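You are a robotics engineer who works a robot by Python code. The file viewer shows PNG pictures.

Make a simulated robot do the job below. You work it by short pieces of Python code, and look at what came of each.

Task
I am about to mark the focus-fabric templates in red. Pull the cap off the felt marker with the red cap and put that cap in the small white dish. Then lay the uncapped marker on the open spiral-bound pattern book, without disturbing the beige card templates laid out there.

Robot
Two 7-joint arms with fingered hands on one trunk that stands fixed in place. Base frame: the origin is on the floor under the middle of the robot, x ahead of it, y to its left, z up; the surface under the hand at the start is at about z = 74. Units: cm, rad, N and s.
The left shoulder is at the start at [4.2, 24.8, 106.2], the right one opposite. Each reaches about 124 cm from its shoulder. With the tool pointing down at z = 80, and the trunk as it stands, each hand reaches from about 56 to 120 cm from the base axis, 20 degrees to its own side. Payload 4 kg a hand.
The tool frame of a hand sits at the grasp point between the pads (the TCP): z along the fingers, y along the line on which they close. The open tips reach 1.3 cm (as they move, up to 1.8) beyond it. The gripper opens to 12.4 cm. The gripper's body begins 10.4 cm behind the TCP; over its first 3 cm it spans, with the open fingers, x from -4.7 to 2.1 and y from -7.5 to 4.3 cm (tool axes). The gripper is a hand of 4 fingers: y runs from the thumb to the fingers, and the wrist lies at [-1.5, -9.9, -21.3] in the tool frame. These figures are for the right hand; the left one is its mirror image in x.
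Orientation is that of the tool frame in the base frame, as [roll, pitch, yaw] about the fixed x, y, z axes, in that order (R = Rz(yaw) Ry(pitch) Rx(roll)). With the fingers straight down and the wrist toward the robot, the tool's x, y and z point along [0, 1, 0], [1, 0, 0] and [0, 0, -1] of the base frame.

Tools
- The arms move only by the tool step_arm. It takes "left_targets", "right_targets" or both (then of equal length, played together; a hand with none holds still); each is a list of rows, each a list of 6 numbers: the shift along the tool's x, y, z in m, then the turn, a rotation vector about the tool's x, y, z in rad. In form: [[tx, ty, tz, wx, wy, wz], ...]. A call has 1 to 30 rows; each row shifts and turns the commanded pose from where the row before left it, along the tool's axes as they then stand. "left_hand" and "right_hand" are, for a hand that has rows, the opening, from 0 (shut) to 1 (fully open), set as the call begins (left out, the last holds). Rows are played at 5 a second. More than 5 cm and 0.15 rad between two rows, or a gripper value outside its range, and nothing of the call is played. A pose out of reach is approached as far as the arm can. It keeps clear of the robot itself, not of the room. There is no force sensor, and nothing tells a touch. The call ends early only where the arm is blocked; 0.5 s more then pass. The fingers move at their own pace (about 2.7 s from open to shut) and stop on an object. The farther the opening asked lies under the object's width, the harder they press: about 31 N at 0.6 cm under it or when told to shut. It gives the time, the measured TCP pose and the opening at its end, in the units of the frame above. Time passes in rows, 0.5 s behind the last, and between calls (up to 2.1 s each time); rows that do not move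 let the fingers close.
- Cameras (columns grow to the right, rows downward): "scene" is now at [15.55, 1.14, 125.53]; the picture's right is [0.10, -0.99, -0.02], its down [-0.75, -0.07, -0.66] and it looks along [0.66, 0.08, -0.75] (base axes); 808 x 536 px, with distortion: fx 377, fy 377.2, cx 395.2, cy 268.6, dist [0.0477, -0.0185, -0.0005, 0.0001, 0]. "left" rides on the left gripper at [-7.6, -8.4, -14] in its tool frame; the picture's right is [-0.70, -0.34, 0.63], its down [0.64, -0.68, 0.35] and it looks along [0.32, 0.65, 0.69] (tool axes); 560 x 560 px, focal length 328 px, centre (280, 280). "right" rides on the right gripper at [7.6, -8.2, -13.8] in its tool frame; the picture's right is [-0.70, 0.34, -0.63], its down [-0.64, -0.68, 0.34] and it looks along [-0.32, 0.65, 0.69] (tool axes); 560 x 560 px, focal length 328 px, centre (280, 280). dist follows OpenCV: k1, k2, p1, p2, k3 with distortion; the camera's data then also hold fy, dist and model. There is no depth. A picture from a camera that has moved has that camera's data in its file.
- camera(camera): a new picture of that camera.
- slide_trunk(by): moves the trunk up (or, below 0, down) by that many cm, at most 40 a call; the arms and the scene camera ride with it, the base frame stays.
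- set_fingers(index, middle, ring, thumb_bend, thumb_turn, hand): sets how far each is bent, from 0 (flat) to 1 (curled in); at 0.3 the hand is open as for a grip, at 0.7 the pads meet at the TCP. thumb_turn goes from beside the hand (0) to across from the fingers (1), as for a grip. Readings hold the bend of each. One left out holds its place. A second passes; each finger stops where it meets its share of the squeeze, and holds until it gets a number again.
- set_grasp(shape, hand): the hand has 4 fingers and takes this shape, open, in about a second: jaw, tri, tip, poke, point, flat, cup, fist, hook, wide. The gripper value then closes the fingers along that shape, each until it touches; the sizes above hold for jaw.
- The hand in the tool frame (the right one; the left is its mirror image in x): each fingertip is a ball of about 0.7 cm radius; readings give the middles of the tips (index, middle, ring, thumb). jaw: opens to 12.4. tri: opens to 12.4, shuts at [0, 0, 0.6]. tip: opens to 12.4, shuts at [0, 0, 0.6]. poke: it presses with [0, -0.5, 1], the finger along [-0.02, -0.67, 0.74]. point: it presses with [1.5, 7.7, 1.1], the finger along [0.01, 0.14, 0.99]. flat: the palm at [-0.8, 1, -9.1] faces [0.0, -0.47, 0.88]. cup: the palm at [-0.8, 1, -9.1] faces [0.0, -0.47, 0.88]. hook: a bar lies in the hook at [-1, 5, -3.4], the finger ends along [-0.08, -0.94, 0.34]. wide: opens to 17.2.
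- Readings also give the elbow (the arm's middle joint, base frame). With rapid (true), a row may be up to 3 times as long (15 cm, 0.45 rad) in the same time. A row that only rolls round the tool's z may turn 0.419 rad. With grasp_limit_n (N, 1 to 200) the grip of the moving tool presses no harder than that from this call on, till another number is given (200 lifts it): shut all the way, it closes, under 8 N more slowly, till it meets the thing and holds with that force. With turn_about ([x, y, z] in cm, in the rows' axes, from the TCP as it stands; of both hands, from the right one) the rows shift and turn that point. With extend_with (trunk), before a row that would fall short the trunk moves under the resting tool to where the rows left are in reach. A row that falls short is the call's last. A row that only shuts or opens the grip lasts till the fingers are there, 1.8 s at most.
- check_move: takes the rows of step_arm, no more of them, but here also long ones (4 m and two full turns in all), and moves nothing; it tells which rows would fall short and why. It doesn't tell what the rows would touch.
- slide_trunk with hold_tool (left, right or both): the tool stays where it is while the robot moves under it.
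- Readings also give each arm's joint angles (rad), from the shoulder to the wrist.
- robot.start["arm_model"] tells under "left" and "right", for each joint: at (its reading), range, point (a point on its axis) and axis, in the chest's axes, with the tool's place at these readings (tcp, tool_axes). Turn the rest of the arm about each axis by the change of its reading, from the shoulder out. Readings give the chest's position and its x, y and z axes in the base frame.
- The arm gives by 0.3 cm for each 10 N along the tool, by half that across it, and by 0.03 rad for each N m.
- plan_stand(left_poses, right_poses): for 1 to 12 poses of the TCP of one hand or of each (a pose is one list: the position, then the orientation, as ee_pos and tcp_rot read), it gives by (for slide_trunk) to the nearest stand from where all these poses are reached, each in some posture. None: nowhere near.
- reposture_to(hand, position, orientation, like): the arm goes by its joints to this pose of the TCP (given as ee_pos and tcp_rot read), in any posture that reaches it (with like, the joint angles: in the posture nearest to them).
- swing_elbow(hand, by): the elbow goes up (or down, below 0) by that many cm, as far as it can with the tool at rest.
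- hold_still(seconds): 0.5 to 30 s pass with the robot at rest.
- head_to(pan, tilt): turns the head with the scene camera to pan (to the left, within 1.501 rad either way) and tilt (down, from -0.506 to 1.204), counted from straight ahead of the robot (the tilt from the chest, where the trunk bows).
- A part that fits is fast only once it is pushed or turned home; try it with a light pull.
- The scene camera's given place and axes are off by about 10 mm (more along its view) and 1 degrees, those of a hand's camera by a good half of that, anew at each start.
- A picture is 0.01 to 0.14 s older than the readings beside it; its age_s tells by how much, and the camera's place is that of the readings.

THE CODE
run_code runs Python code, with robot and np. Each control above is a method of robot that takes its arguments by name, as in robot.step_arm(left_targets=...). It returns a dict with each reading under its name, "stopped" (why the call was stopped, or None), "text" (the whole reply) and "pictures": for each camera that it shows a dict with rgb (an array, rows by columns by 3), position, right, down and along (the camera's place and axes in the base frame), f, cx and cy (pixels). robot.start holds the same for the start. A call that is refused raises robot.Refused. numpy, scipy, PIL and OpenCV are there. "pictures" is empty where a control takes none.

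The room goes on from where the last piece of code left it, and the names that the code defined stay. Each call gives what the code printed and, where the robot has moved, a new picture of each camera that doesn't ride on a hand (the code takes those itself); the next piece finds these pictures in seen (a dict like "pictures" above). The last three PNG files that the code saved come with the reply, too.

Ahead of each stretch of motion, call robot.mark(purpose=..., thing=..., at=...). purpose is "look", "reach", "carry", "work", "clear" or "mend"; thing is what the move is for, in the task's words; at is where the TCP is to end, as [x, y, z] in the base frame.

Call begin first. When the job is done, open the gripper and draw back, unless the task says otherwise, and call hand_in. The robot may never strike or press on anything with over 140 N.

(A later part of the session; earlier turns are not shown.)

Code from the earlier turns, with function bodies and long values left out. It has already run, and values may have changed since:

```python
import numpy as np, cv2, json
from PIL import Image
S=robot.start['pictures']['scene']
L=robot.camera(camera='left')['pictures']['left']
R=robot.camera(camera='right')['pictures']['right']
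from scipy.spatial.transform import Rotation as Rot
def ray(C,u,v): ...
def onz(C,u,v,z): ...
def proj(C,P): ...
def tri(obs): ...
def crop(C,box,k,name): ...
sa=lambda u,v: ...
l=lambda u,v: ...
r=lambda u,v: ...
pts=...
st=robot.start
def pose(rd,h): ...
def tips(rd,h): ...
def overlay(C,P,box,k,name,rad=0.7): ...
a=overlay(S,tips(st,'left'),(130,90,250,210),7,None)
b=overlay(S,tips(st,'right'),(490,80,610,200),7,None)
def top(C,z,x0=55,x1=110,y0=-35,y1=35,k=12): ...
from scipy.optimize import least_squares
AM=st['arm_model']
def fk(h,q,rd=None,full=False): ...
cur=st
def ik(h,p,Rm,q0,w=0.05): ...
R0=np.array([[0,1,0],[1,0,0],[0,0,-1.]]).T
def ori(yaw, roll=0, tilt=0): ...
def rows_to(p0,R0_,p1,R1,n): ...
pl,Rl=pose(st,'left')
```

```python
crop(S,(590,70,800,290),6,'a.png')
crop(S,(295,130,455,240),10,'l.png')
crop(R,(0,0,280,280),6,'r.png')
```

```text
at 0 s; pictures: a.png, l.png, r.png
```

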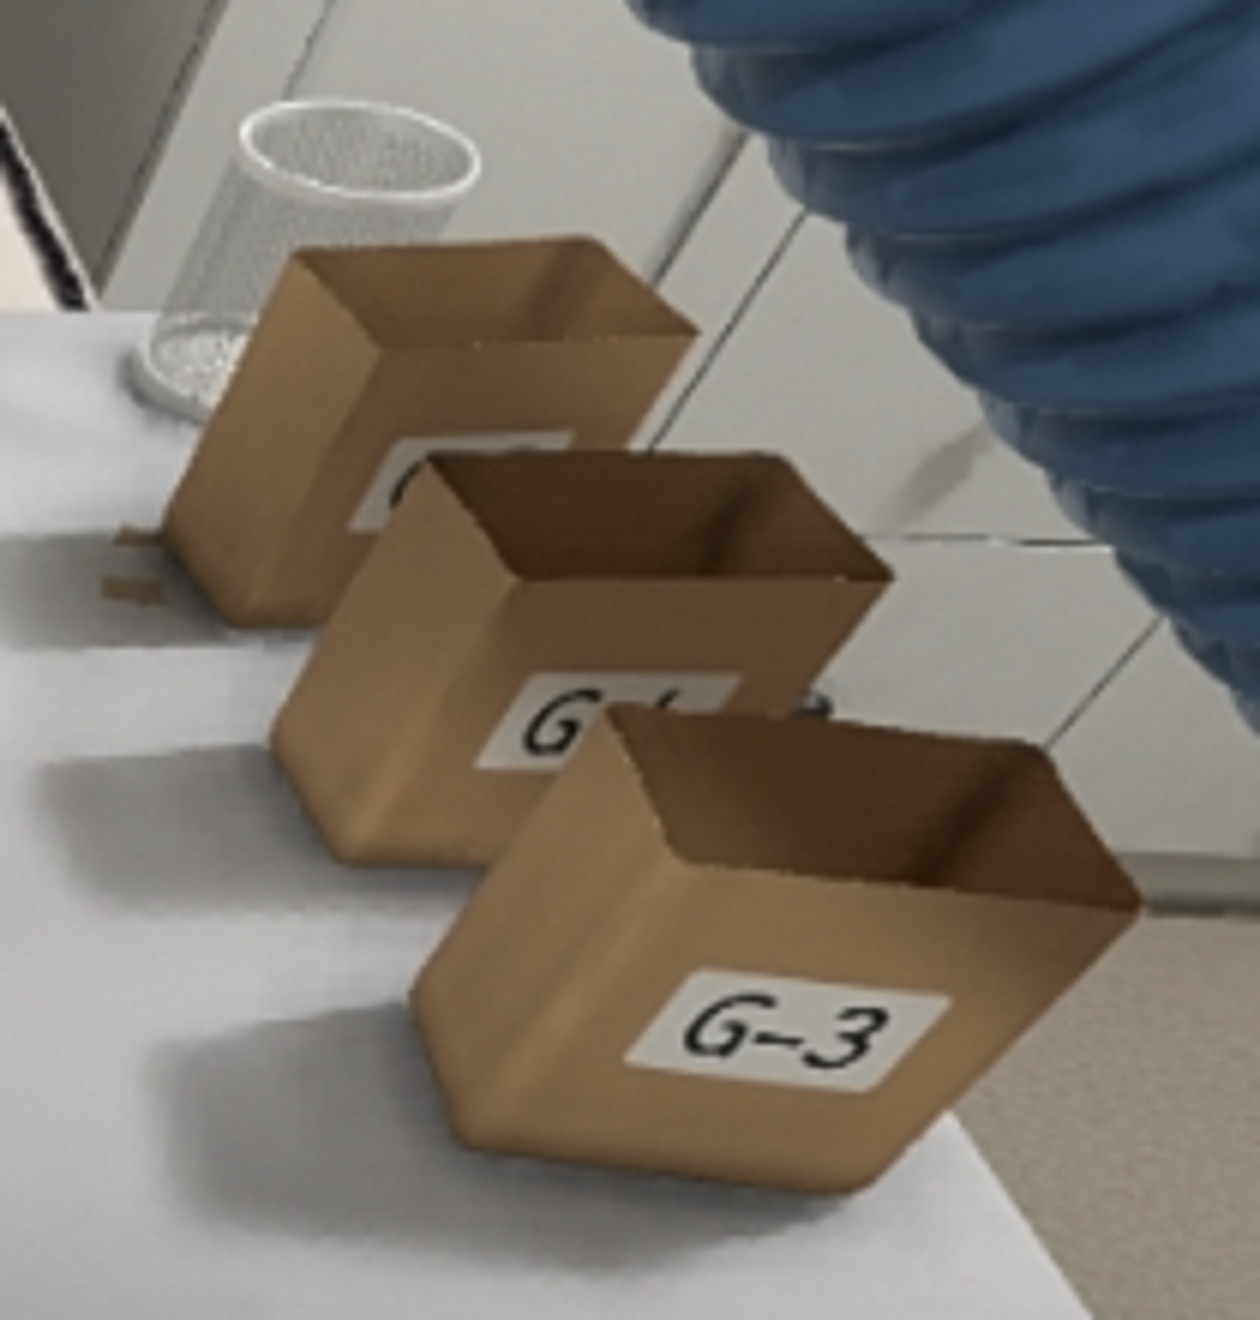

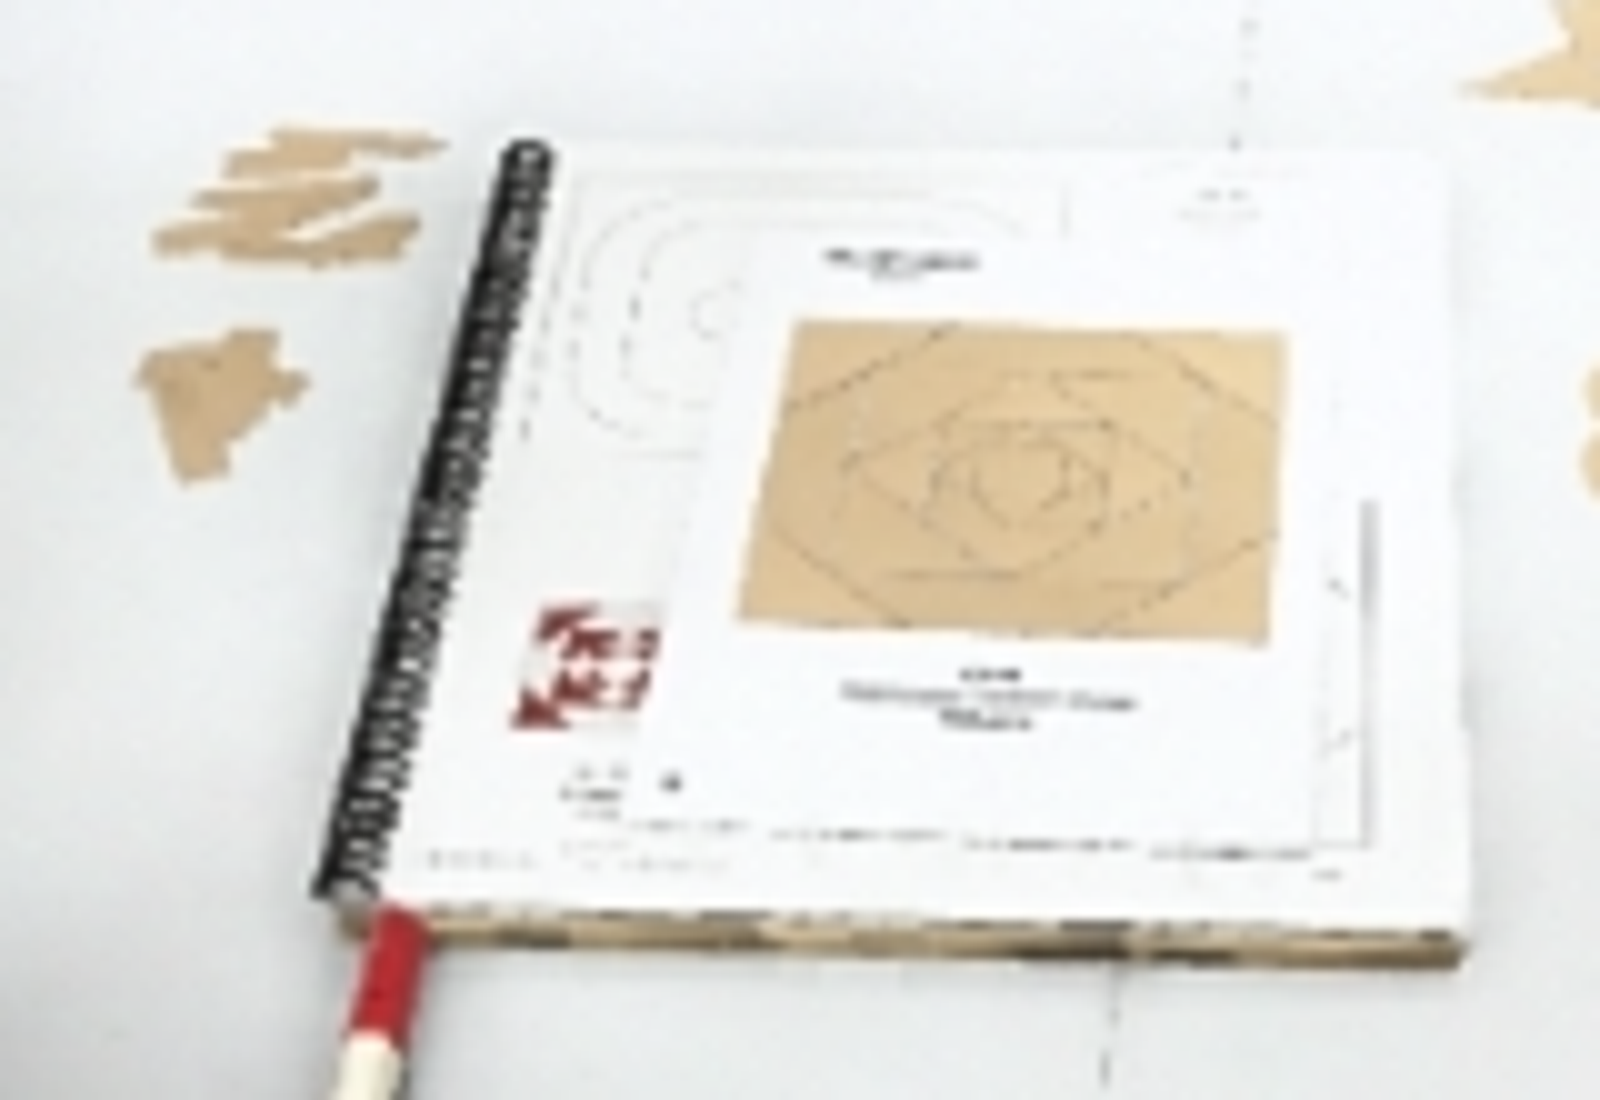

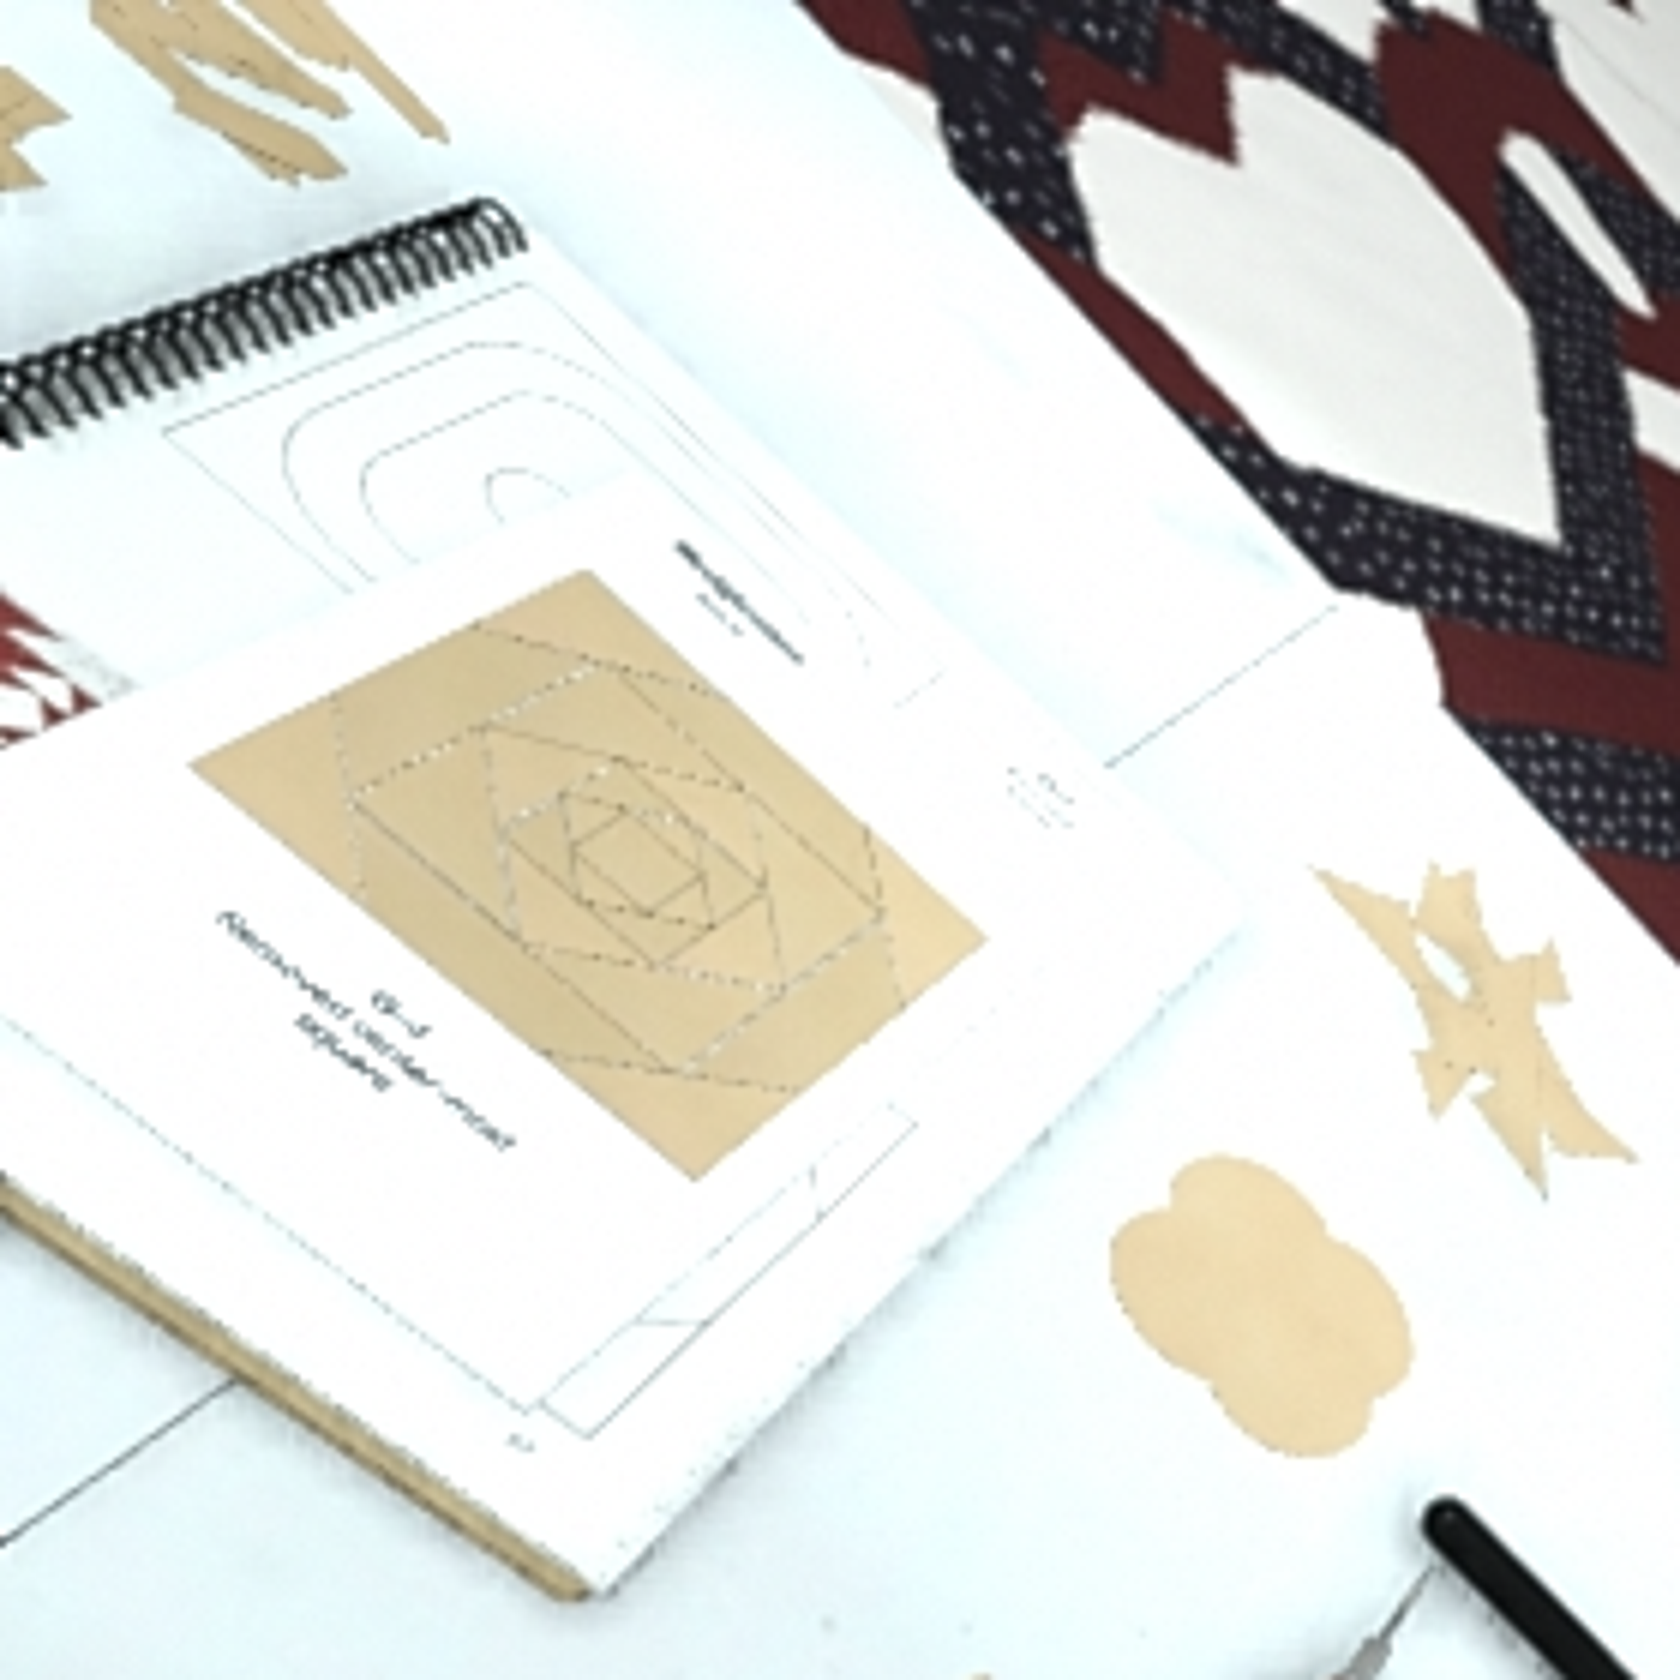

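```python
crop(L,(290,0,560,250),6,'a.png')
crop(R,(90,260,290,470),7,'r.png')
crop(S,(430,115,590,285),8,'l.png')
```

```text
at 0 s; pictures: a.png, r.png, l.png
```

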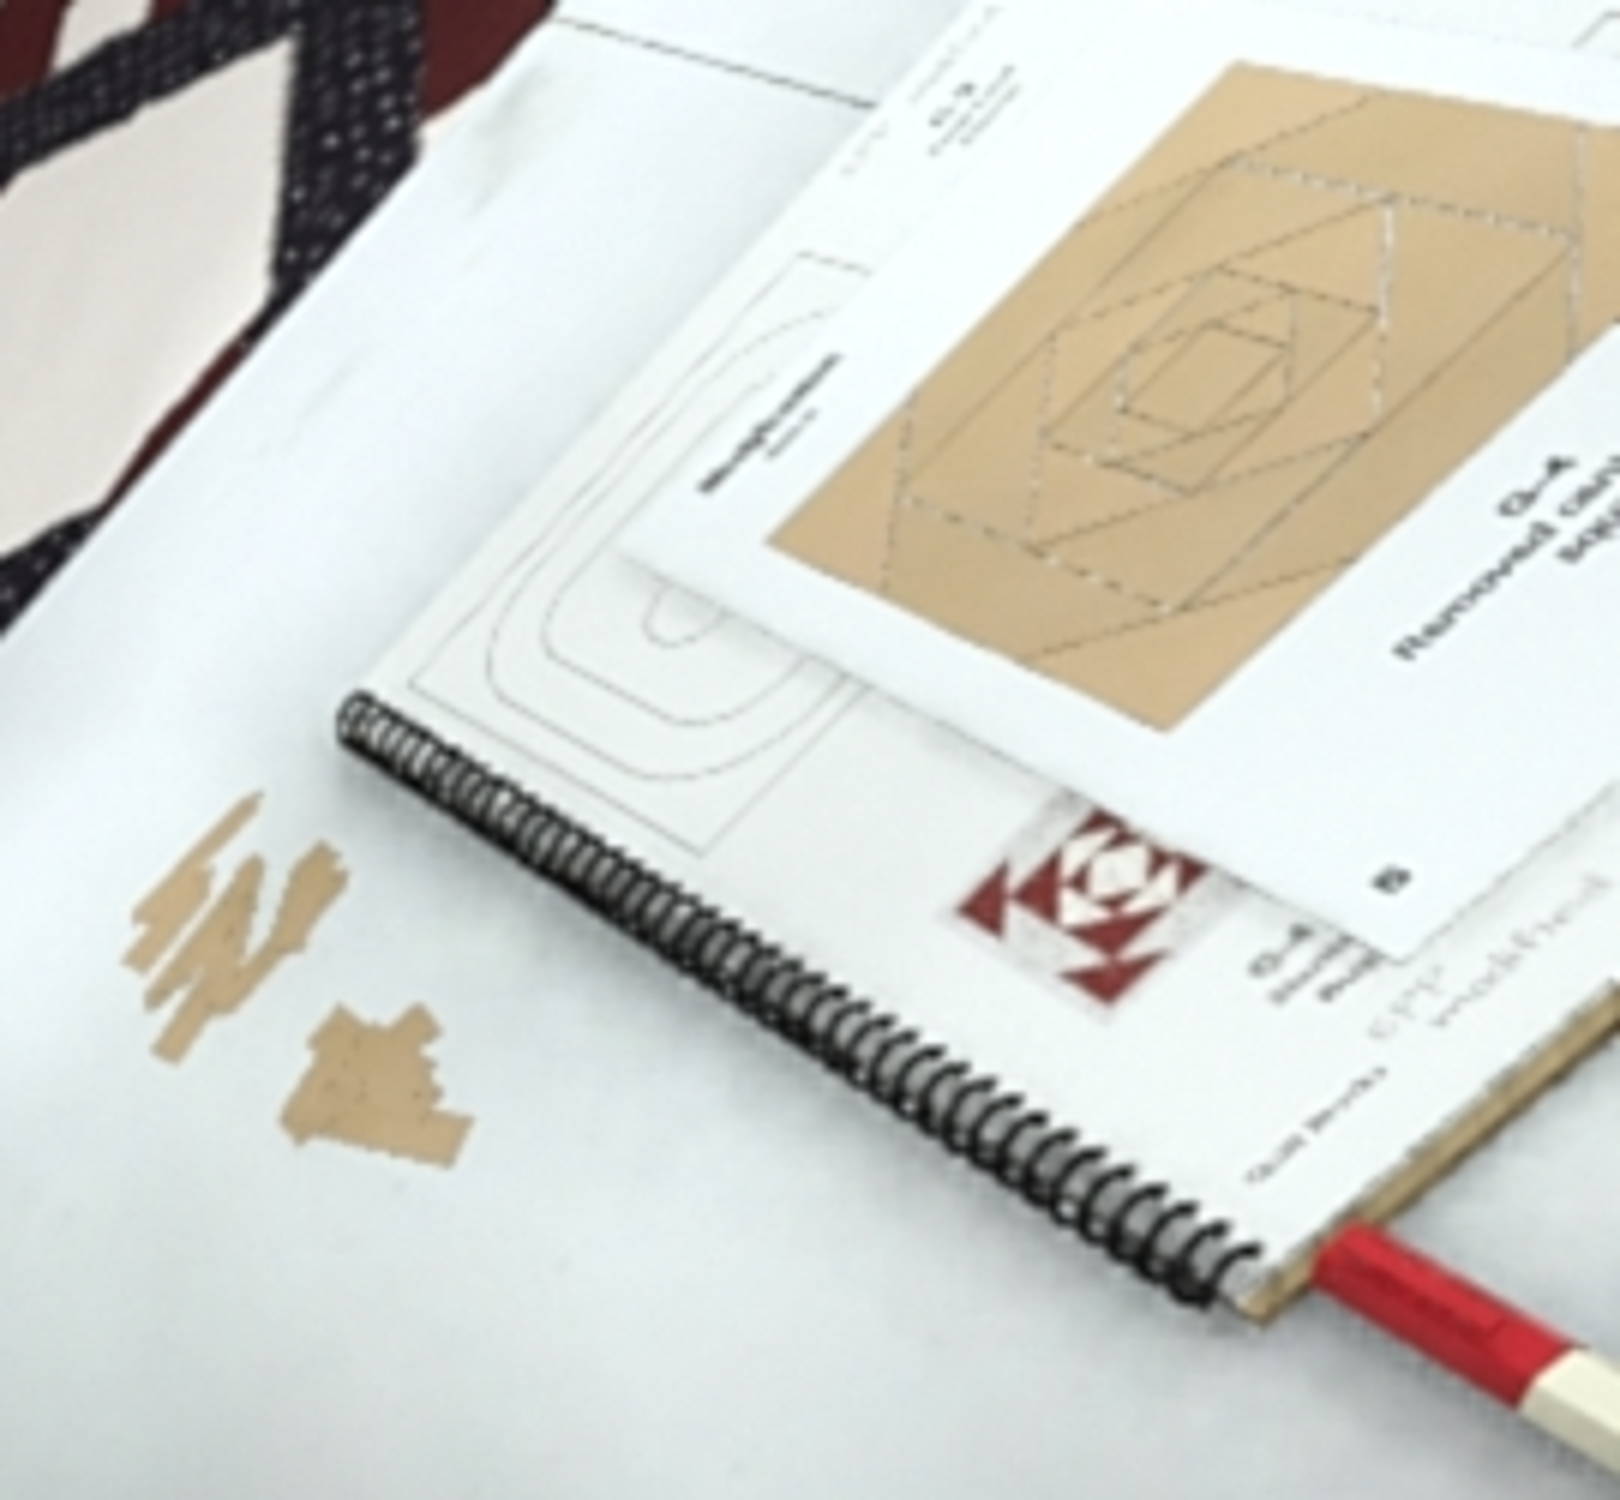

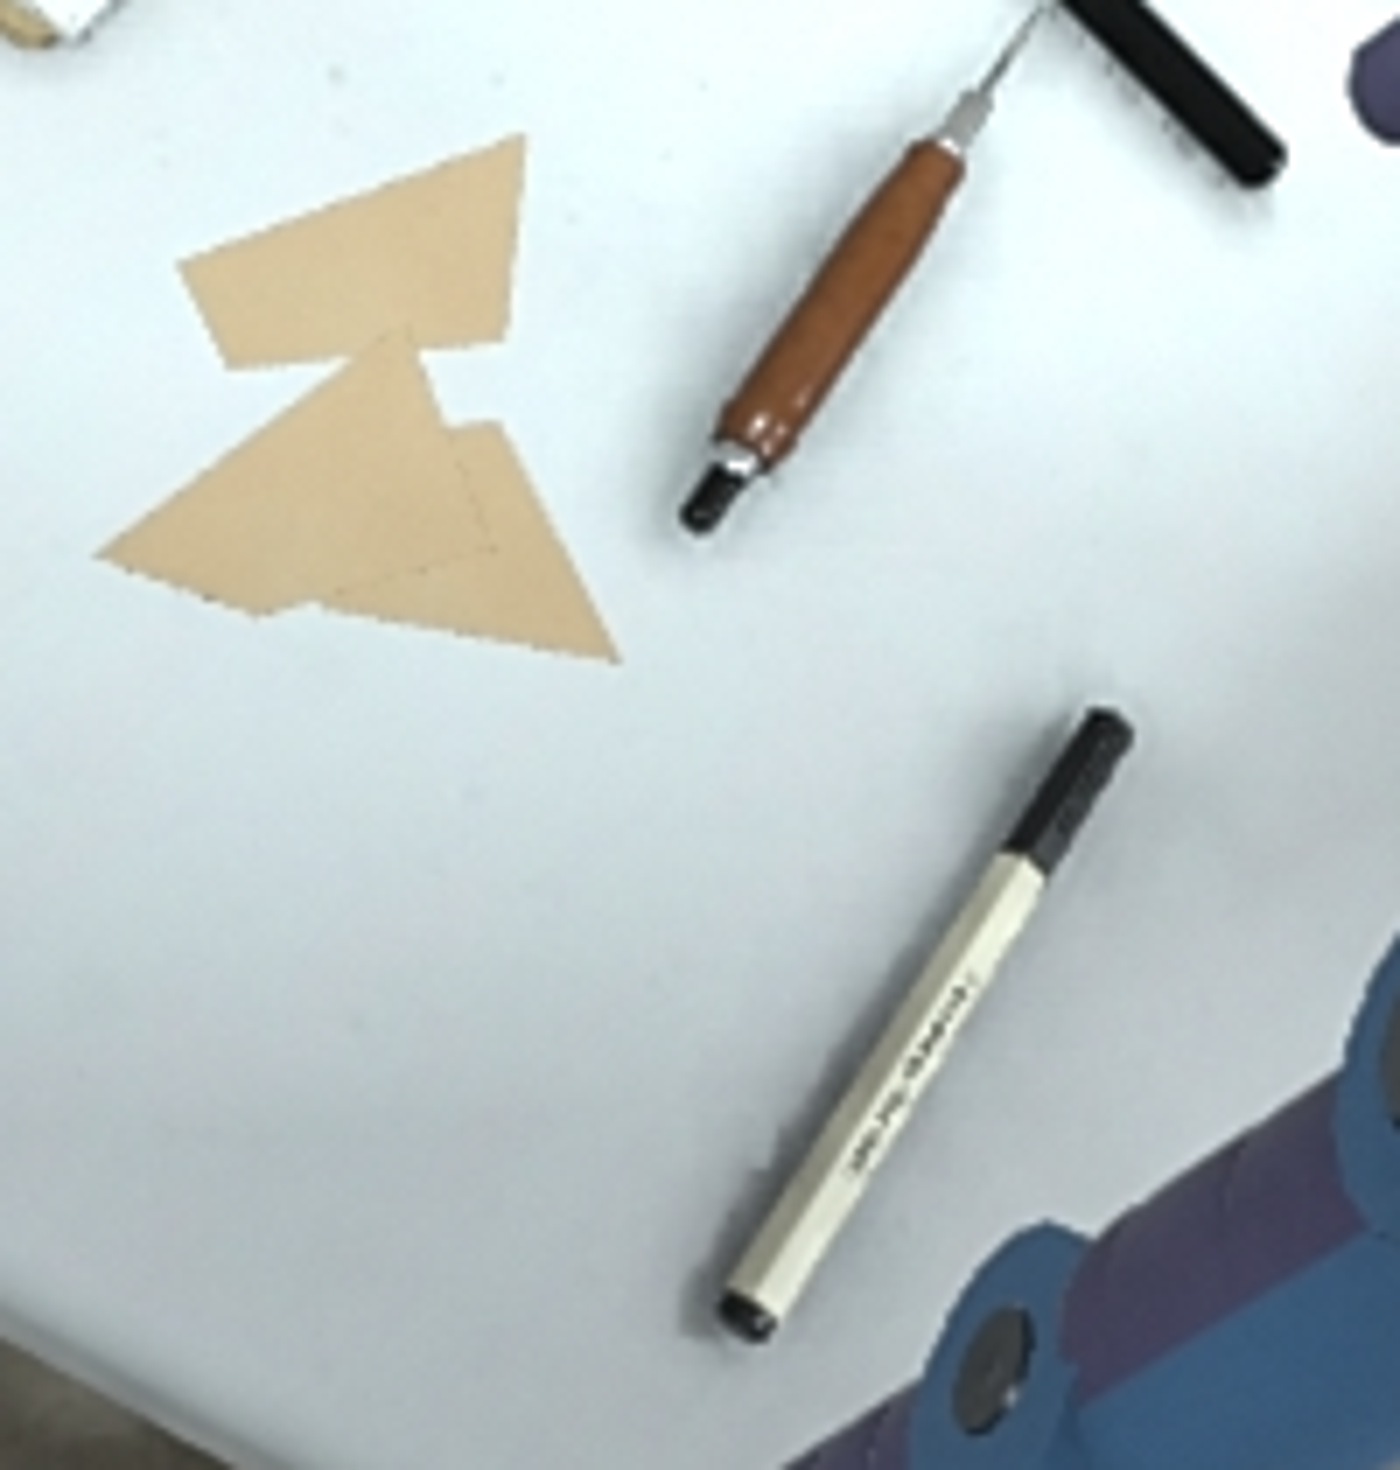

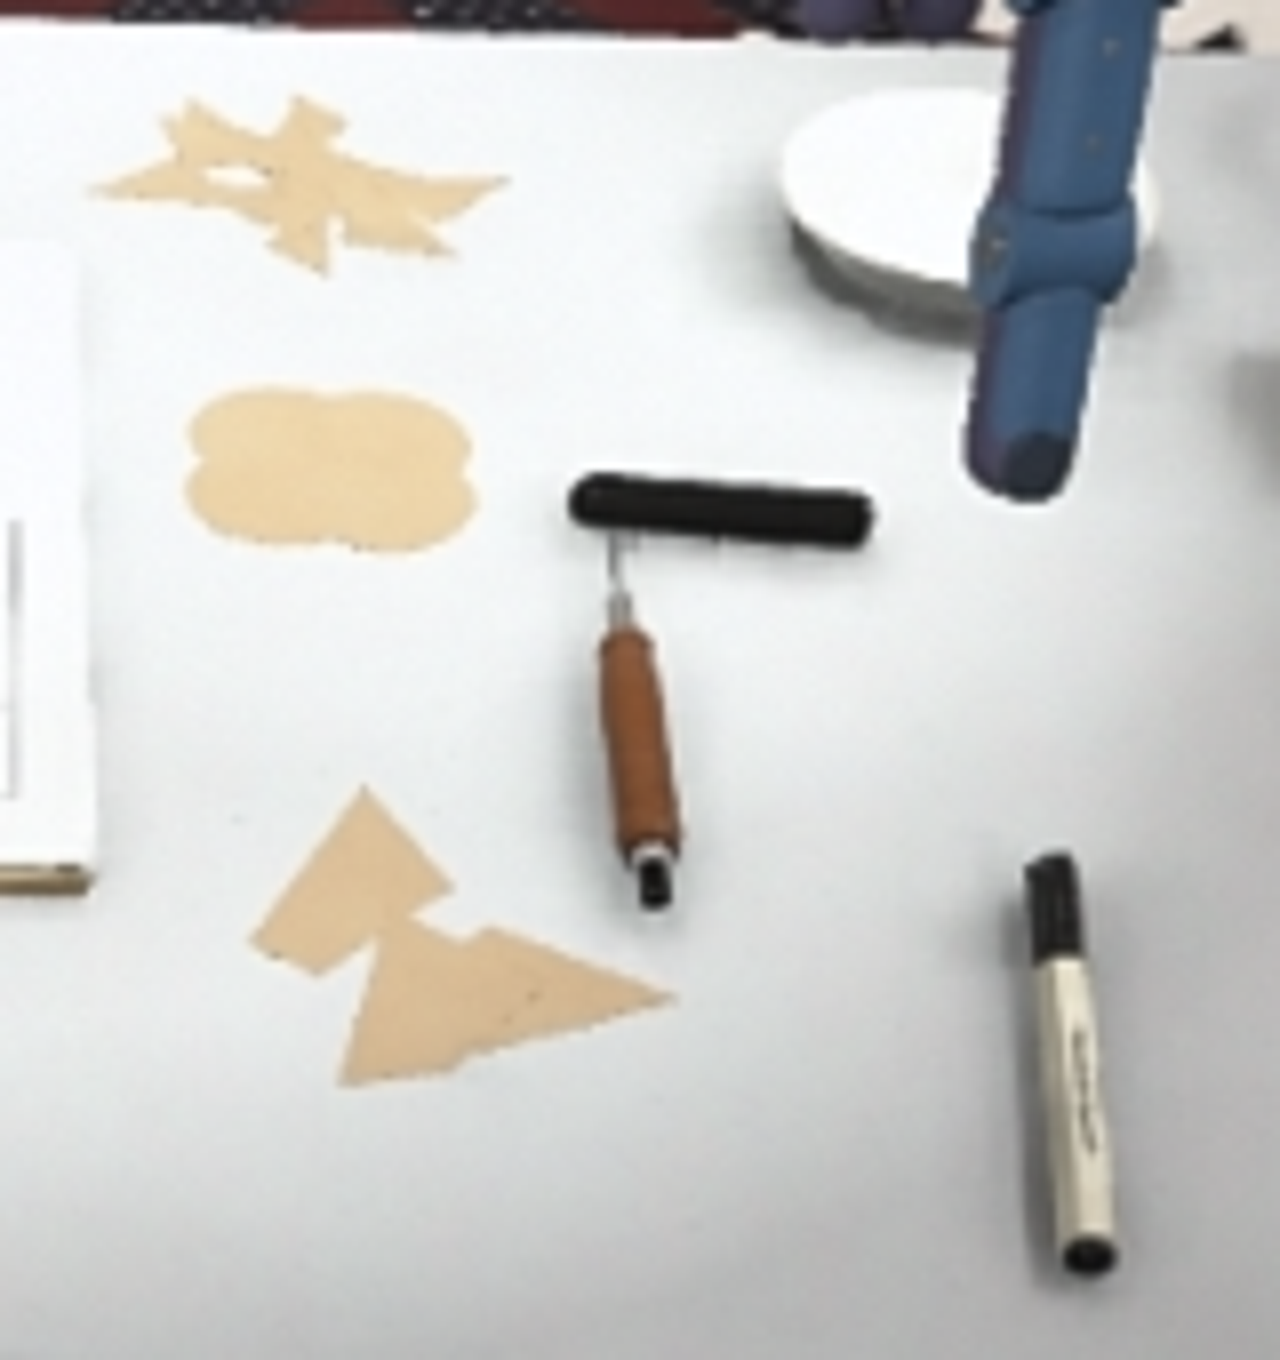

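```python
views={'S0':('scene',S),'L0':('left',L),'R0':('right',R)}
OB=[]  # view, name, u, v, sigma px
KN=[]  # view, xyz, u, v, sigma cm
def add(view,box,k,d,s=0.6):
    for n,(u,v) in d.items(): OB.append((view,n,box[0]+u/k-.5,box[1]+v/k-.5,s))
add('S0',(295,130),10,{'b_fl':(797,318),'b_fr':(1288,333),'b_nl':(737,621),'b_nr':(1270,645),'t_strip':(447,145),'t_pileA':(181,486),'t_pileB':(228,474),'t_pileC':(277,328),'p_redfl':(543,603),'p_rednl':(508,728),'b_5':(671,783),'p_nr':(1368,846),'t_star1':(1462,90)})
add('R0',(0,0),6,{'b_fl':(587,568),'b_fr':(988,939),'b_nl':(187,765),'b_nr':(696,1183),'t_strip':(450,143),'p_fl':(527,283),'p_nl':(163,433),'p_nr':(590,1438),'t_star1':(1310,867),'t_star2':(1640,1162),'t_star3':(1546,1198),'t_star4':(1436,1119),'b_i1':(352,803),'b_i2':(680,1070),'b_i3':(884,915),'b_i4':(604,664),'t_seam':(1340,605)})
add('L0',(290,0),6,{'b_fl':(765,541),'b_fr':(1238,60),'b_nl':(1167,734),'t_strip':(262,791),'t_pileA':(453,1168),'t_pileB':(474,1118),'t_pileC':(339,1003),'p_redfl':(956,910),'p_rednl':(1110,1009),'b_5':(1391,881),'p_fl':(410,684),'p_nl':(703,857),'b_i1':(1175,610),'b_i2':(1578,238),'b_i3':(1232,162),'b_i4':(900,497),'t_seam':(552,19)})
add('R0',(90,260),7,{'t_a':(526,132),'t_b':(177,263),'t_c':(228,371),'t_d':(506,340),'t_e':(93,555),'t_f':(622,664),'t_g':(498,421),'x_blk':(745,1318)})
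add('S0',(430,115),8,{'t_a':(365,784),'t_b':(249,940),'t_c':(317,976),'t_d':(456,887),'t_e':(338,1086),'t_f':(681,997),'t_g':(493,926),'x_blk':(1090,1255),'t_star2':(513,179),'t_star3':(459,255),'t_star4':(326,275)})
def addk(view,box,k,P,uvs,s=0.2):
    for p,uv in zip(P,uvs):
        if uv: KN.append((view,np.array(p),box[0]+uv[0]/k-.5,box[1]+uv[1]/k-.5,s))
addk('L0',(190,220),4,tips(st,'left'),[(320,170),(253,238),(163,285),(715,1160)])
addk('R0',(150,220),4,tips(st,'right'),[(567,207),(632,265),(712,314),(220,1085)])
addk('S0',(130,90),7,tips(st,'left'),[(610,337),(538,333),(462,308),(272,690)],0.25)
addk('S0',(490,80),7,tips(st,'right'),[(315,245),(403,245),None,(468,640)],0.25)
CAL={c:np.zeros(6) for c in('scene','left','right')}
def corr(C,e):
    B=np.array([C['right'],C['down'],C['along']]).T; U,_,Vt=np.linalg.svd(B);B=U@Vt
    B2=B@Rot.from_rotvec(e[3:]).as_matrix(); D=dict(C); D.update(position=C['position']+B@e[:3],right=B2[:,0],down=B2[:,1],along=B2[:,2]); return D
PT={}
def ba(verbose=True):
    global ZT
    names=sorted({o[1] for o in OB}); vn=list(views)
    for n in names:
        if n not in PT:
            o=[x for x in OB if x[1]==n][0]; PT[n]=onz(views[o[0]][1],o[2],o[3],74.5)
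    cams=['scene','left','right']
    x0=np.r_[np.concatenate([CAL[c] for c in cams]),74,75,74.9,np.zeros(6*len(vn)),np.concatenate([PT[n] for n in names])]
    nv=21+6*len(vn)
    def unpack(x):
        cal={c:x[6*i:6*i+6] for i,c in enumerate(cams)}
        V={v:corr(views[v][1],cal[views[v][0]]+x[21+6*i:27+6*i]) for i,v in enumerate(vn)}
        return cal,V,{n:x[nv+3*i:nv+3*i+3] for i,n in enumerate(names)}
    def f(x):
        cal,V,P=unpack(x); r=[]
        for v,n,u,w,s in OB: r+=list((proj(V[v],P[n])-[u,w])/s)
        for v,p,u,w,s in KN: r+=list((proj(V[v],p)-[u,w])/V[v]['f']*((p-V[v]['position'])@V[v]['along'])/s)
        for n in names:
            if n[0] in 'tbp': r.append((P[n][2]-x[18+'tbp'.index(n[0])])/0.05)
        for c in cams:
            k=1 if c=='scene' else .55; r+=list(cal[c]/(k*np.array([.8,.8,1.2,.015,.015,.015])))
        r+=list(x[21:nv]/np.tile([.04,.04,.04,.0015,.0015,.0015],len(vn)))
        r+=[(x[18]-74)/1.0,(x[19]-x[20]-.1)/.15]
        return np.array(r)
    s=least_squares(f,x0,loss='soft_l1',f_scale=2,x_scale='jac'); cal,V,P=unpack(s.x); CAL.update(cal); PT.update(P); ZT=s.x[18:21]
    sd=np.sqrt(np.diag(np.linalg.inv(s.jac.T@s.jac)))
    if verbose:
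        print('z table,templ,page',ZT,sd[18:21],'rms',np.sqrt(np.mean(s.fun**2)))
        for i,c in enumerate(cams): print(c,cal[c][:3],np.degrees(cal[c][3:]),'sd',sd[6*i:6*i+3])
        print('big',[(o[0],o[1],s.fun[2*i:2*i+2]) for i,o in enumerate(OB) if np.abs(s.fun[2*i:2*i+2]).max()>2])
        print('known',s.fun[2*len(OB):2*len(OB)+2*len(KN)])
    return V
V=ba()
for n in PT: print(n,PT[n])
Sc=V['S0']
c=lambda u,v:(Sc,590+u/6-.5,70+v/6-.5)
for b,t in [((465,1148),(685,860)),((340,865),(520,580)),((235,625),(380,347))]:
    P=onz(*c(*b),ZT[0]); print('box',P,[onz(*c(*t),z) for z in(82,84,86)])
print('cup',onz(*c(130,370),ZT[0]),[onz(*c(240,135),z) for z in(82,84,86)])
print('marker',onz(Sc,305+228/12-.5,205+785/12-.5,ZT[0]+.65),onz(Sc,305+330/12-.5,205+355/12-.5,ZT[0]+.65),onz(V['L0'],470+785/10-.5,170+597/10-.5,ZT[0]+.65),onz(V['L0'],470+432/10-.5,170+385/10-.5,ZT[0]+.65))
```

```text
z table,templ,page [73.76 74.57 74.46] [0.3  0.28 0.28] rms 0.3597672036977142
scene [ 0.83  0.89 -0.03] [-0.13 -0.48  0.05] sd [0.34 0.26 0.19]
left [-0.14  0.07  0.88] [-0.27 -0.12  0.04] sd [0.15 0.14 0.23]
right [ 0.02 -0.34 -1.39] [ 0.01 -0.43  0.08] sd [0.15 0.14 0.22]
big []
known [ 0.39 -0.27  0.44 -0.42 -0.16 -0.03 -0.39  0.23 -0.26 -0.11 -0.29  0.28
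 -0.36 -0.26  0.84 -0.25 -0.25  0.06  0.07  0.26 -0.62 -0.22 -0.63 -0.17
 -0.06  0.46 -0.07  0.49  0.65 -0.54]
b_5 [74.68 14.73 74.58]
b_fl [91.65 14.52 74.58]
b_fr [91.85  3.03 74.58]
b_i1 [82.14 12.41 74.56]
b_i2 [82.29  4.7  74.58]
b_i3 [89.88  4.85 74.58]
b_i4 [89.73 12.58 74.56]
b_nl [80.13 14.28 74.56]
b_nr [80.33  2.74 74.57]
p_fl [97.48 20.86 74.46]
p_nl [86.14 20.18 74.44]
p_nr [74.08  0.31 74.46]
p_redfl [80.43 18.49 74.47]
p_rednl [76.41 18.49 74.46]
t_a [76.   -8.56 73.76]
t_b [69.89 -5.58 73.76]
t_c [68.9  -7.31 73.75]
t_d [ 72.37 -10.66  73.76]
t_e [65.23 -7.64 73.76]
t_f [ 68.79 -15.76  73.76]
t_g [ 71.03 -11.44  73.75]
t_pileA [85.1  27.94 73.76]
t_pileB [85.74 26.93 73.76]
t_pileC [91.66 27.19 73.76]
t_seam [115.22   4.83  73.75]
t_star1 [104.26  -0.62  73.76]
t_star2 [105.82 -13.97  73.76]
t_star3 [101.16 -12.15  73.76]
t_star4 [100.05  -8.11  73.75]
t_strip [99.9  24.84 73.77]
x_blk [ 60.89 -23.46  74.29]
box [ 65.4  -41.47  73.76] [array([ 68.82, -44.19,  82.  ]), array([ 66.31, -42.12,  84.  ]), array([ 63.8 , -40.05,  86.  ])]
box [ 78.14 -41.92  73.76] [array([ 82.25, -44.65,  82.  ]), array([ 79.11, -42.56,  84.  ]), array([ 75.98, -40.47,  86.  ])]
box [ 91.67 -42.38  73.76] [array([ 96.57, -45.  ,  82.  ]), array([ 92.77, -42.89,  84.  ]), array([ 88.97, -40.79,  86.  ])]
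cup [109.93 -43.21  73.76] [array([113.19, -44.89,  82.  ]), array([108.62, -42.79,  84.  ]), array([104.04, -40.68,  86.  ])]
marker [57.42 18.79 74.41] [66.64 19.28 74.41] [66.56 19.36 74.41] [70.16 19.56 74.41]
at 0 s; pictures: none, as the robot has not moved
```

```python
from scipy.spatial.transform import Slerp
from scipy.interpolate import PchipInterpolator
def plan(p0,Ra,wps,n=None,vmax=3.5,wmax=0.13,ease=True):
    P=np.array([p0]+[w[0] for w in wps],float); Rs=Rot.from_matrix([Ra]+[w[1] for w in wps])
    d=[max(np.linalg.norm(P[i+1]-P[i])/vmax,(Rs[i].inv()*Rs[i+1]).magnitude()/wmax,1e-3) for i in range(len(wps))]
    s=np.r_[0,np.cumsum(d)]; n=n or max(2,int(np.ceil(s[-1]*1.25)))
    t=np.linspace(0,1,n+1)
    if ease:
        tt=np.linspace(0,1,201); v=np.minimum(1,np.minimum(tt,1-tt)/0.2+0.15); cs=np.r_[0,np.cumsum((v[1:]+v[:-1])/2)]; t=np.interp(t,tt,cs/cs[-1])
    u=np.clip(t*s[-1],0,s[-1]); pp=PchipInterpolator(s,P)(u); RR=Slerp(s,Rs)(u).as_matrix()
    return [[float(x) for x in np.r_[RR[i].T@(pp[i+1]-pp[i])/100,Rot.from_matrix(RR[i].T@RR[i+1]).as_rotvec()]] for i in range(n)]
def show(rd,hs=('left','right')):
    print('t',rd['clock'],'stopped',rd['stopped'])
    for h in hs: print(h,rd[h+'_ee_pos'],rd[h+'_tcp_rot'],'gap',rd[h+'_finger_gap'],'tips',rd[h+'_fingertips'],'bend',rd[h+'_bend'],'q',rd[h+'_joint angles'],'elbow',rd[h+'_elbow'])
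def go(h,wps,hand=None,n=None,vmax=3.5,**kw):
    global cur
    a={h+'_targets':plan(*pose(cur,h),wps,n=n,vmax=vmax)}
    if hand is not None: a[h+'_hand']=hand
    cur=robot.step_arm(**a,**kw); show(cur,(h,)); return cur
def cam(c): return robot.camera(camera=c)['pictures'][c]
robot.mark(purpose='reach',thing='felt marker with the red cap',at=[61.0,19.0,74.9])
cur=robot.set_grasp(shape='tri',hand='left'); show(cur,('left',))
go('left',[([61.0,19.0,83],ori(-86.6))],hand=0.27)
L1=cam('left'); S1=cam('scene'); c1=cur
crop(L1,(0,0,560,560),3,'l.png')
print(cur['chest position'],S1['position'])
```

```text
t 0.9 stopped None
left [60.99, 36.42, 93.64] [-3.138, 0.001, 1.57] gap 12.38 tips [[-0.94, 6.92, 0.53], [0.85, 6.91, 0.53], [2.39, -1.13, -6.46], [0.01, -6.93, 0.09]] bend [0.3, 0.3, 0.94, 0.3, 0.98] q [0.833, 0.878, -0.201, 2.271, 0.929, -1.892, 0.675] elbow [28.5, 64.4, 82.22]
t 5.2 stopped None
left [60.91, 18.85, 83.12] [-3.141, -0.001, 0.067] gap 3.38 tips [[-0.74, 2.37, 0.53], [0.79, 2.39, 0.51], [2.35, -1.02, -6.66], [-0.03, -2.53, 0.71]] bend [0.59, 0.59, 0.95, 0.59, 1.0] q [0.895, 0.735, -0.517, 2.077, 1.529, -1.611, -0.492] elbow [33.49, 57.94, 78.78]
[0.79, 0.05, 106.55] [ 15.6    1.06 125.5 ]
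at 5 s; pictures: scene, l.png
```

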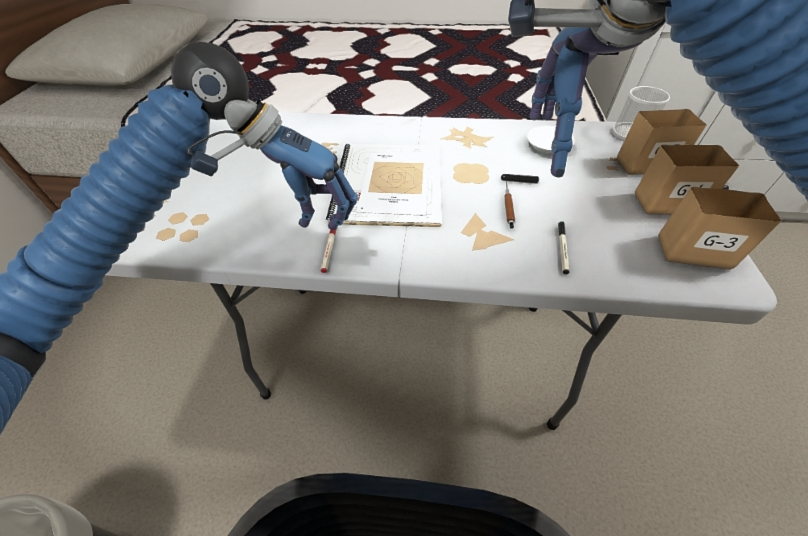

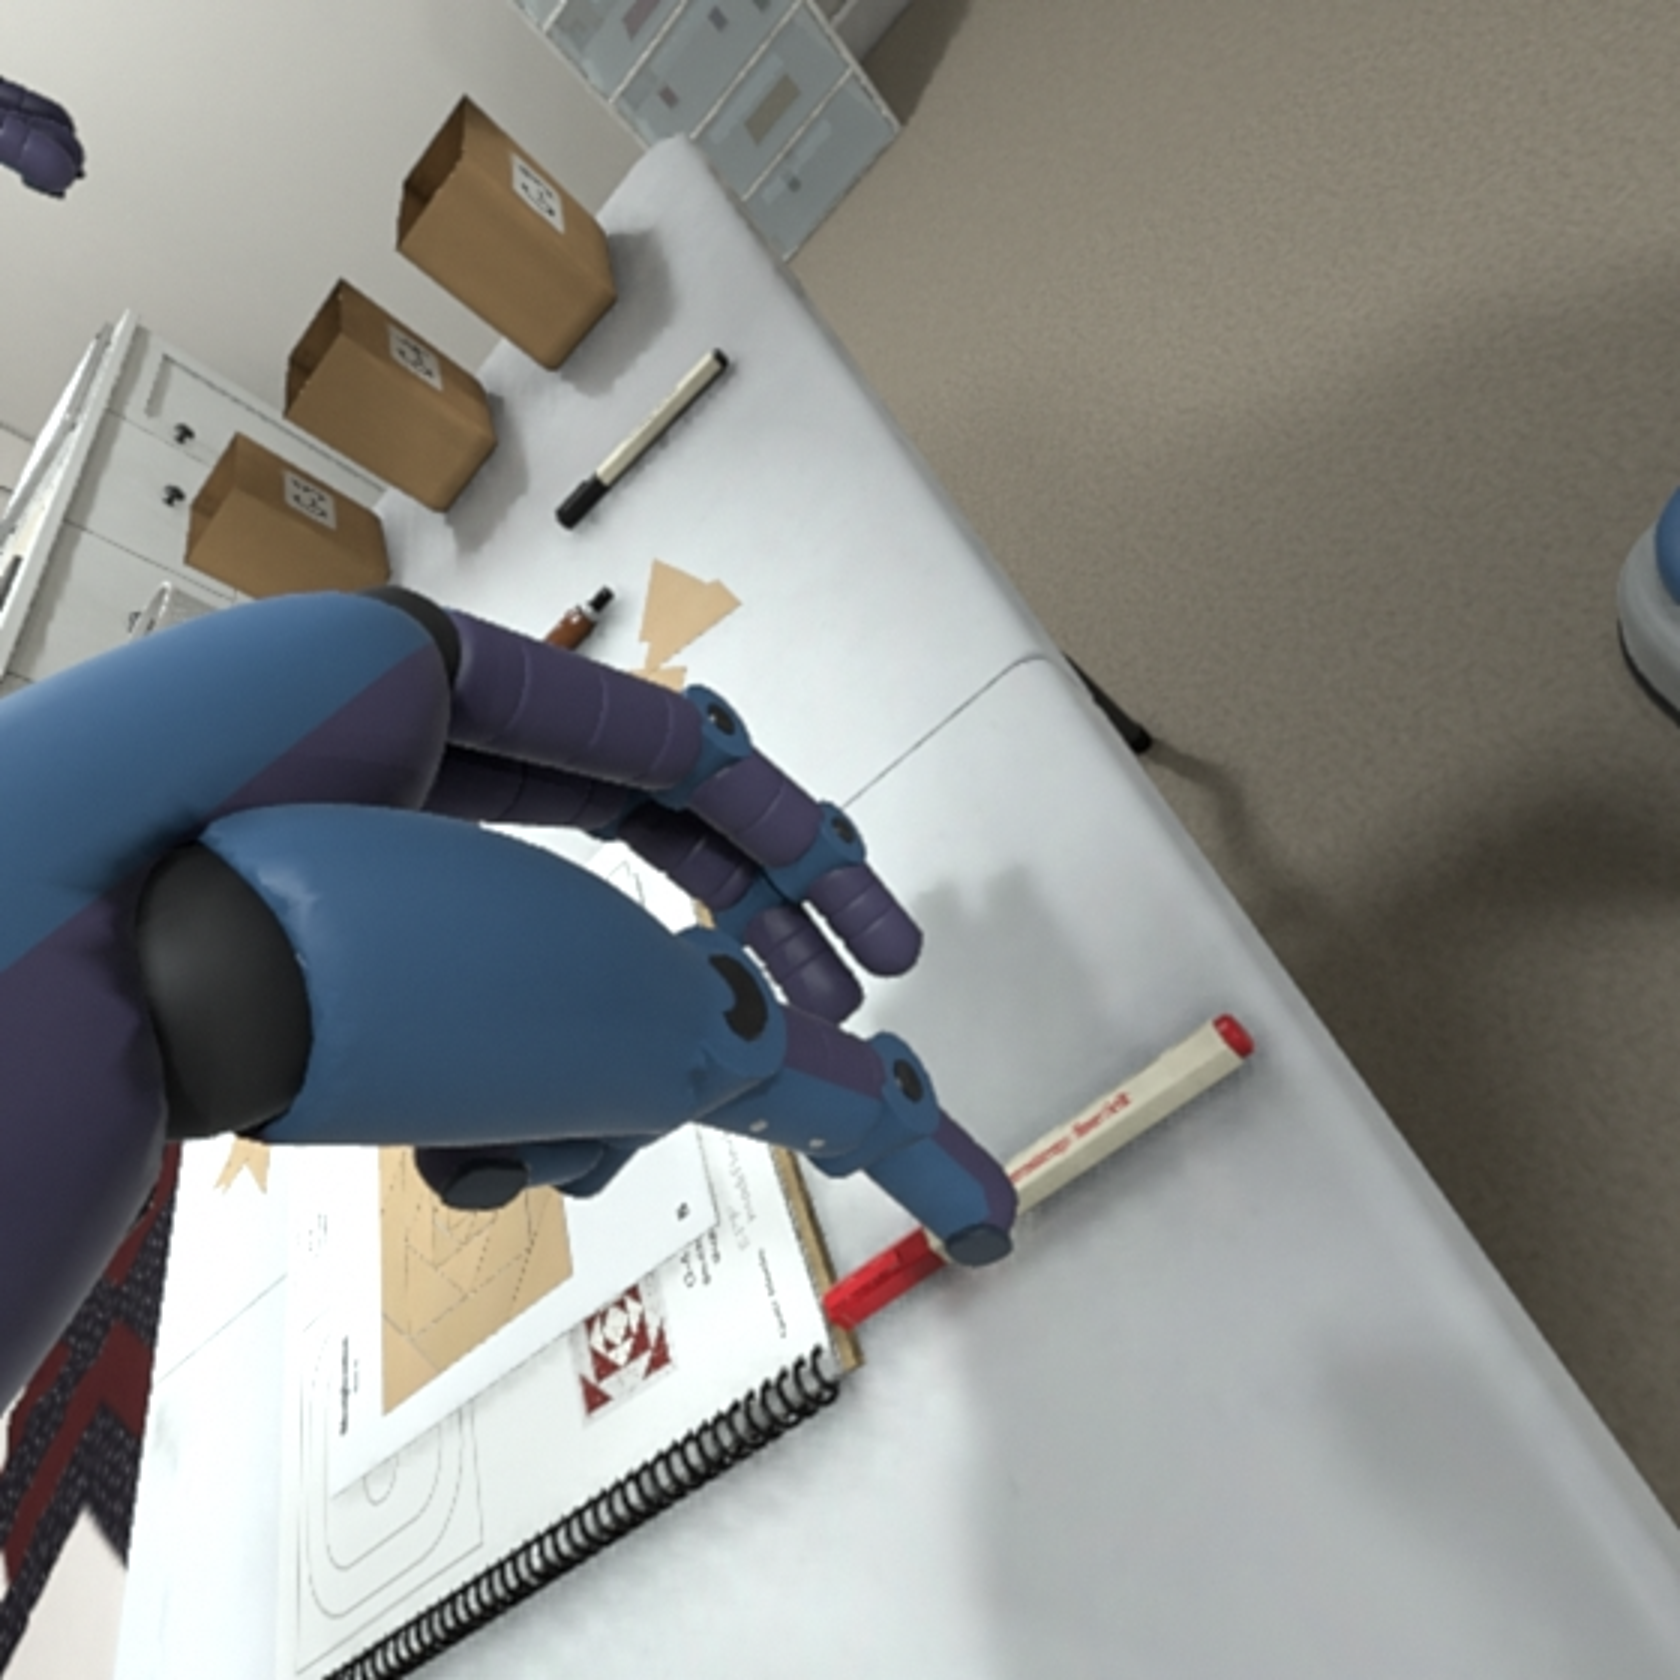

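```python
crop(L1,(90,370,300,560),8,'a.png')
crop(L1,(250,280,430,460),8,'l.png')
crop(S1,(280,170,380,285),12,'r.png')
```

```text
at 5 s; pictures: a.png, l.png, r.png
```

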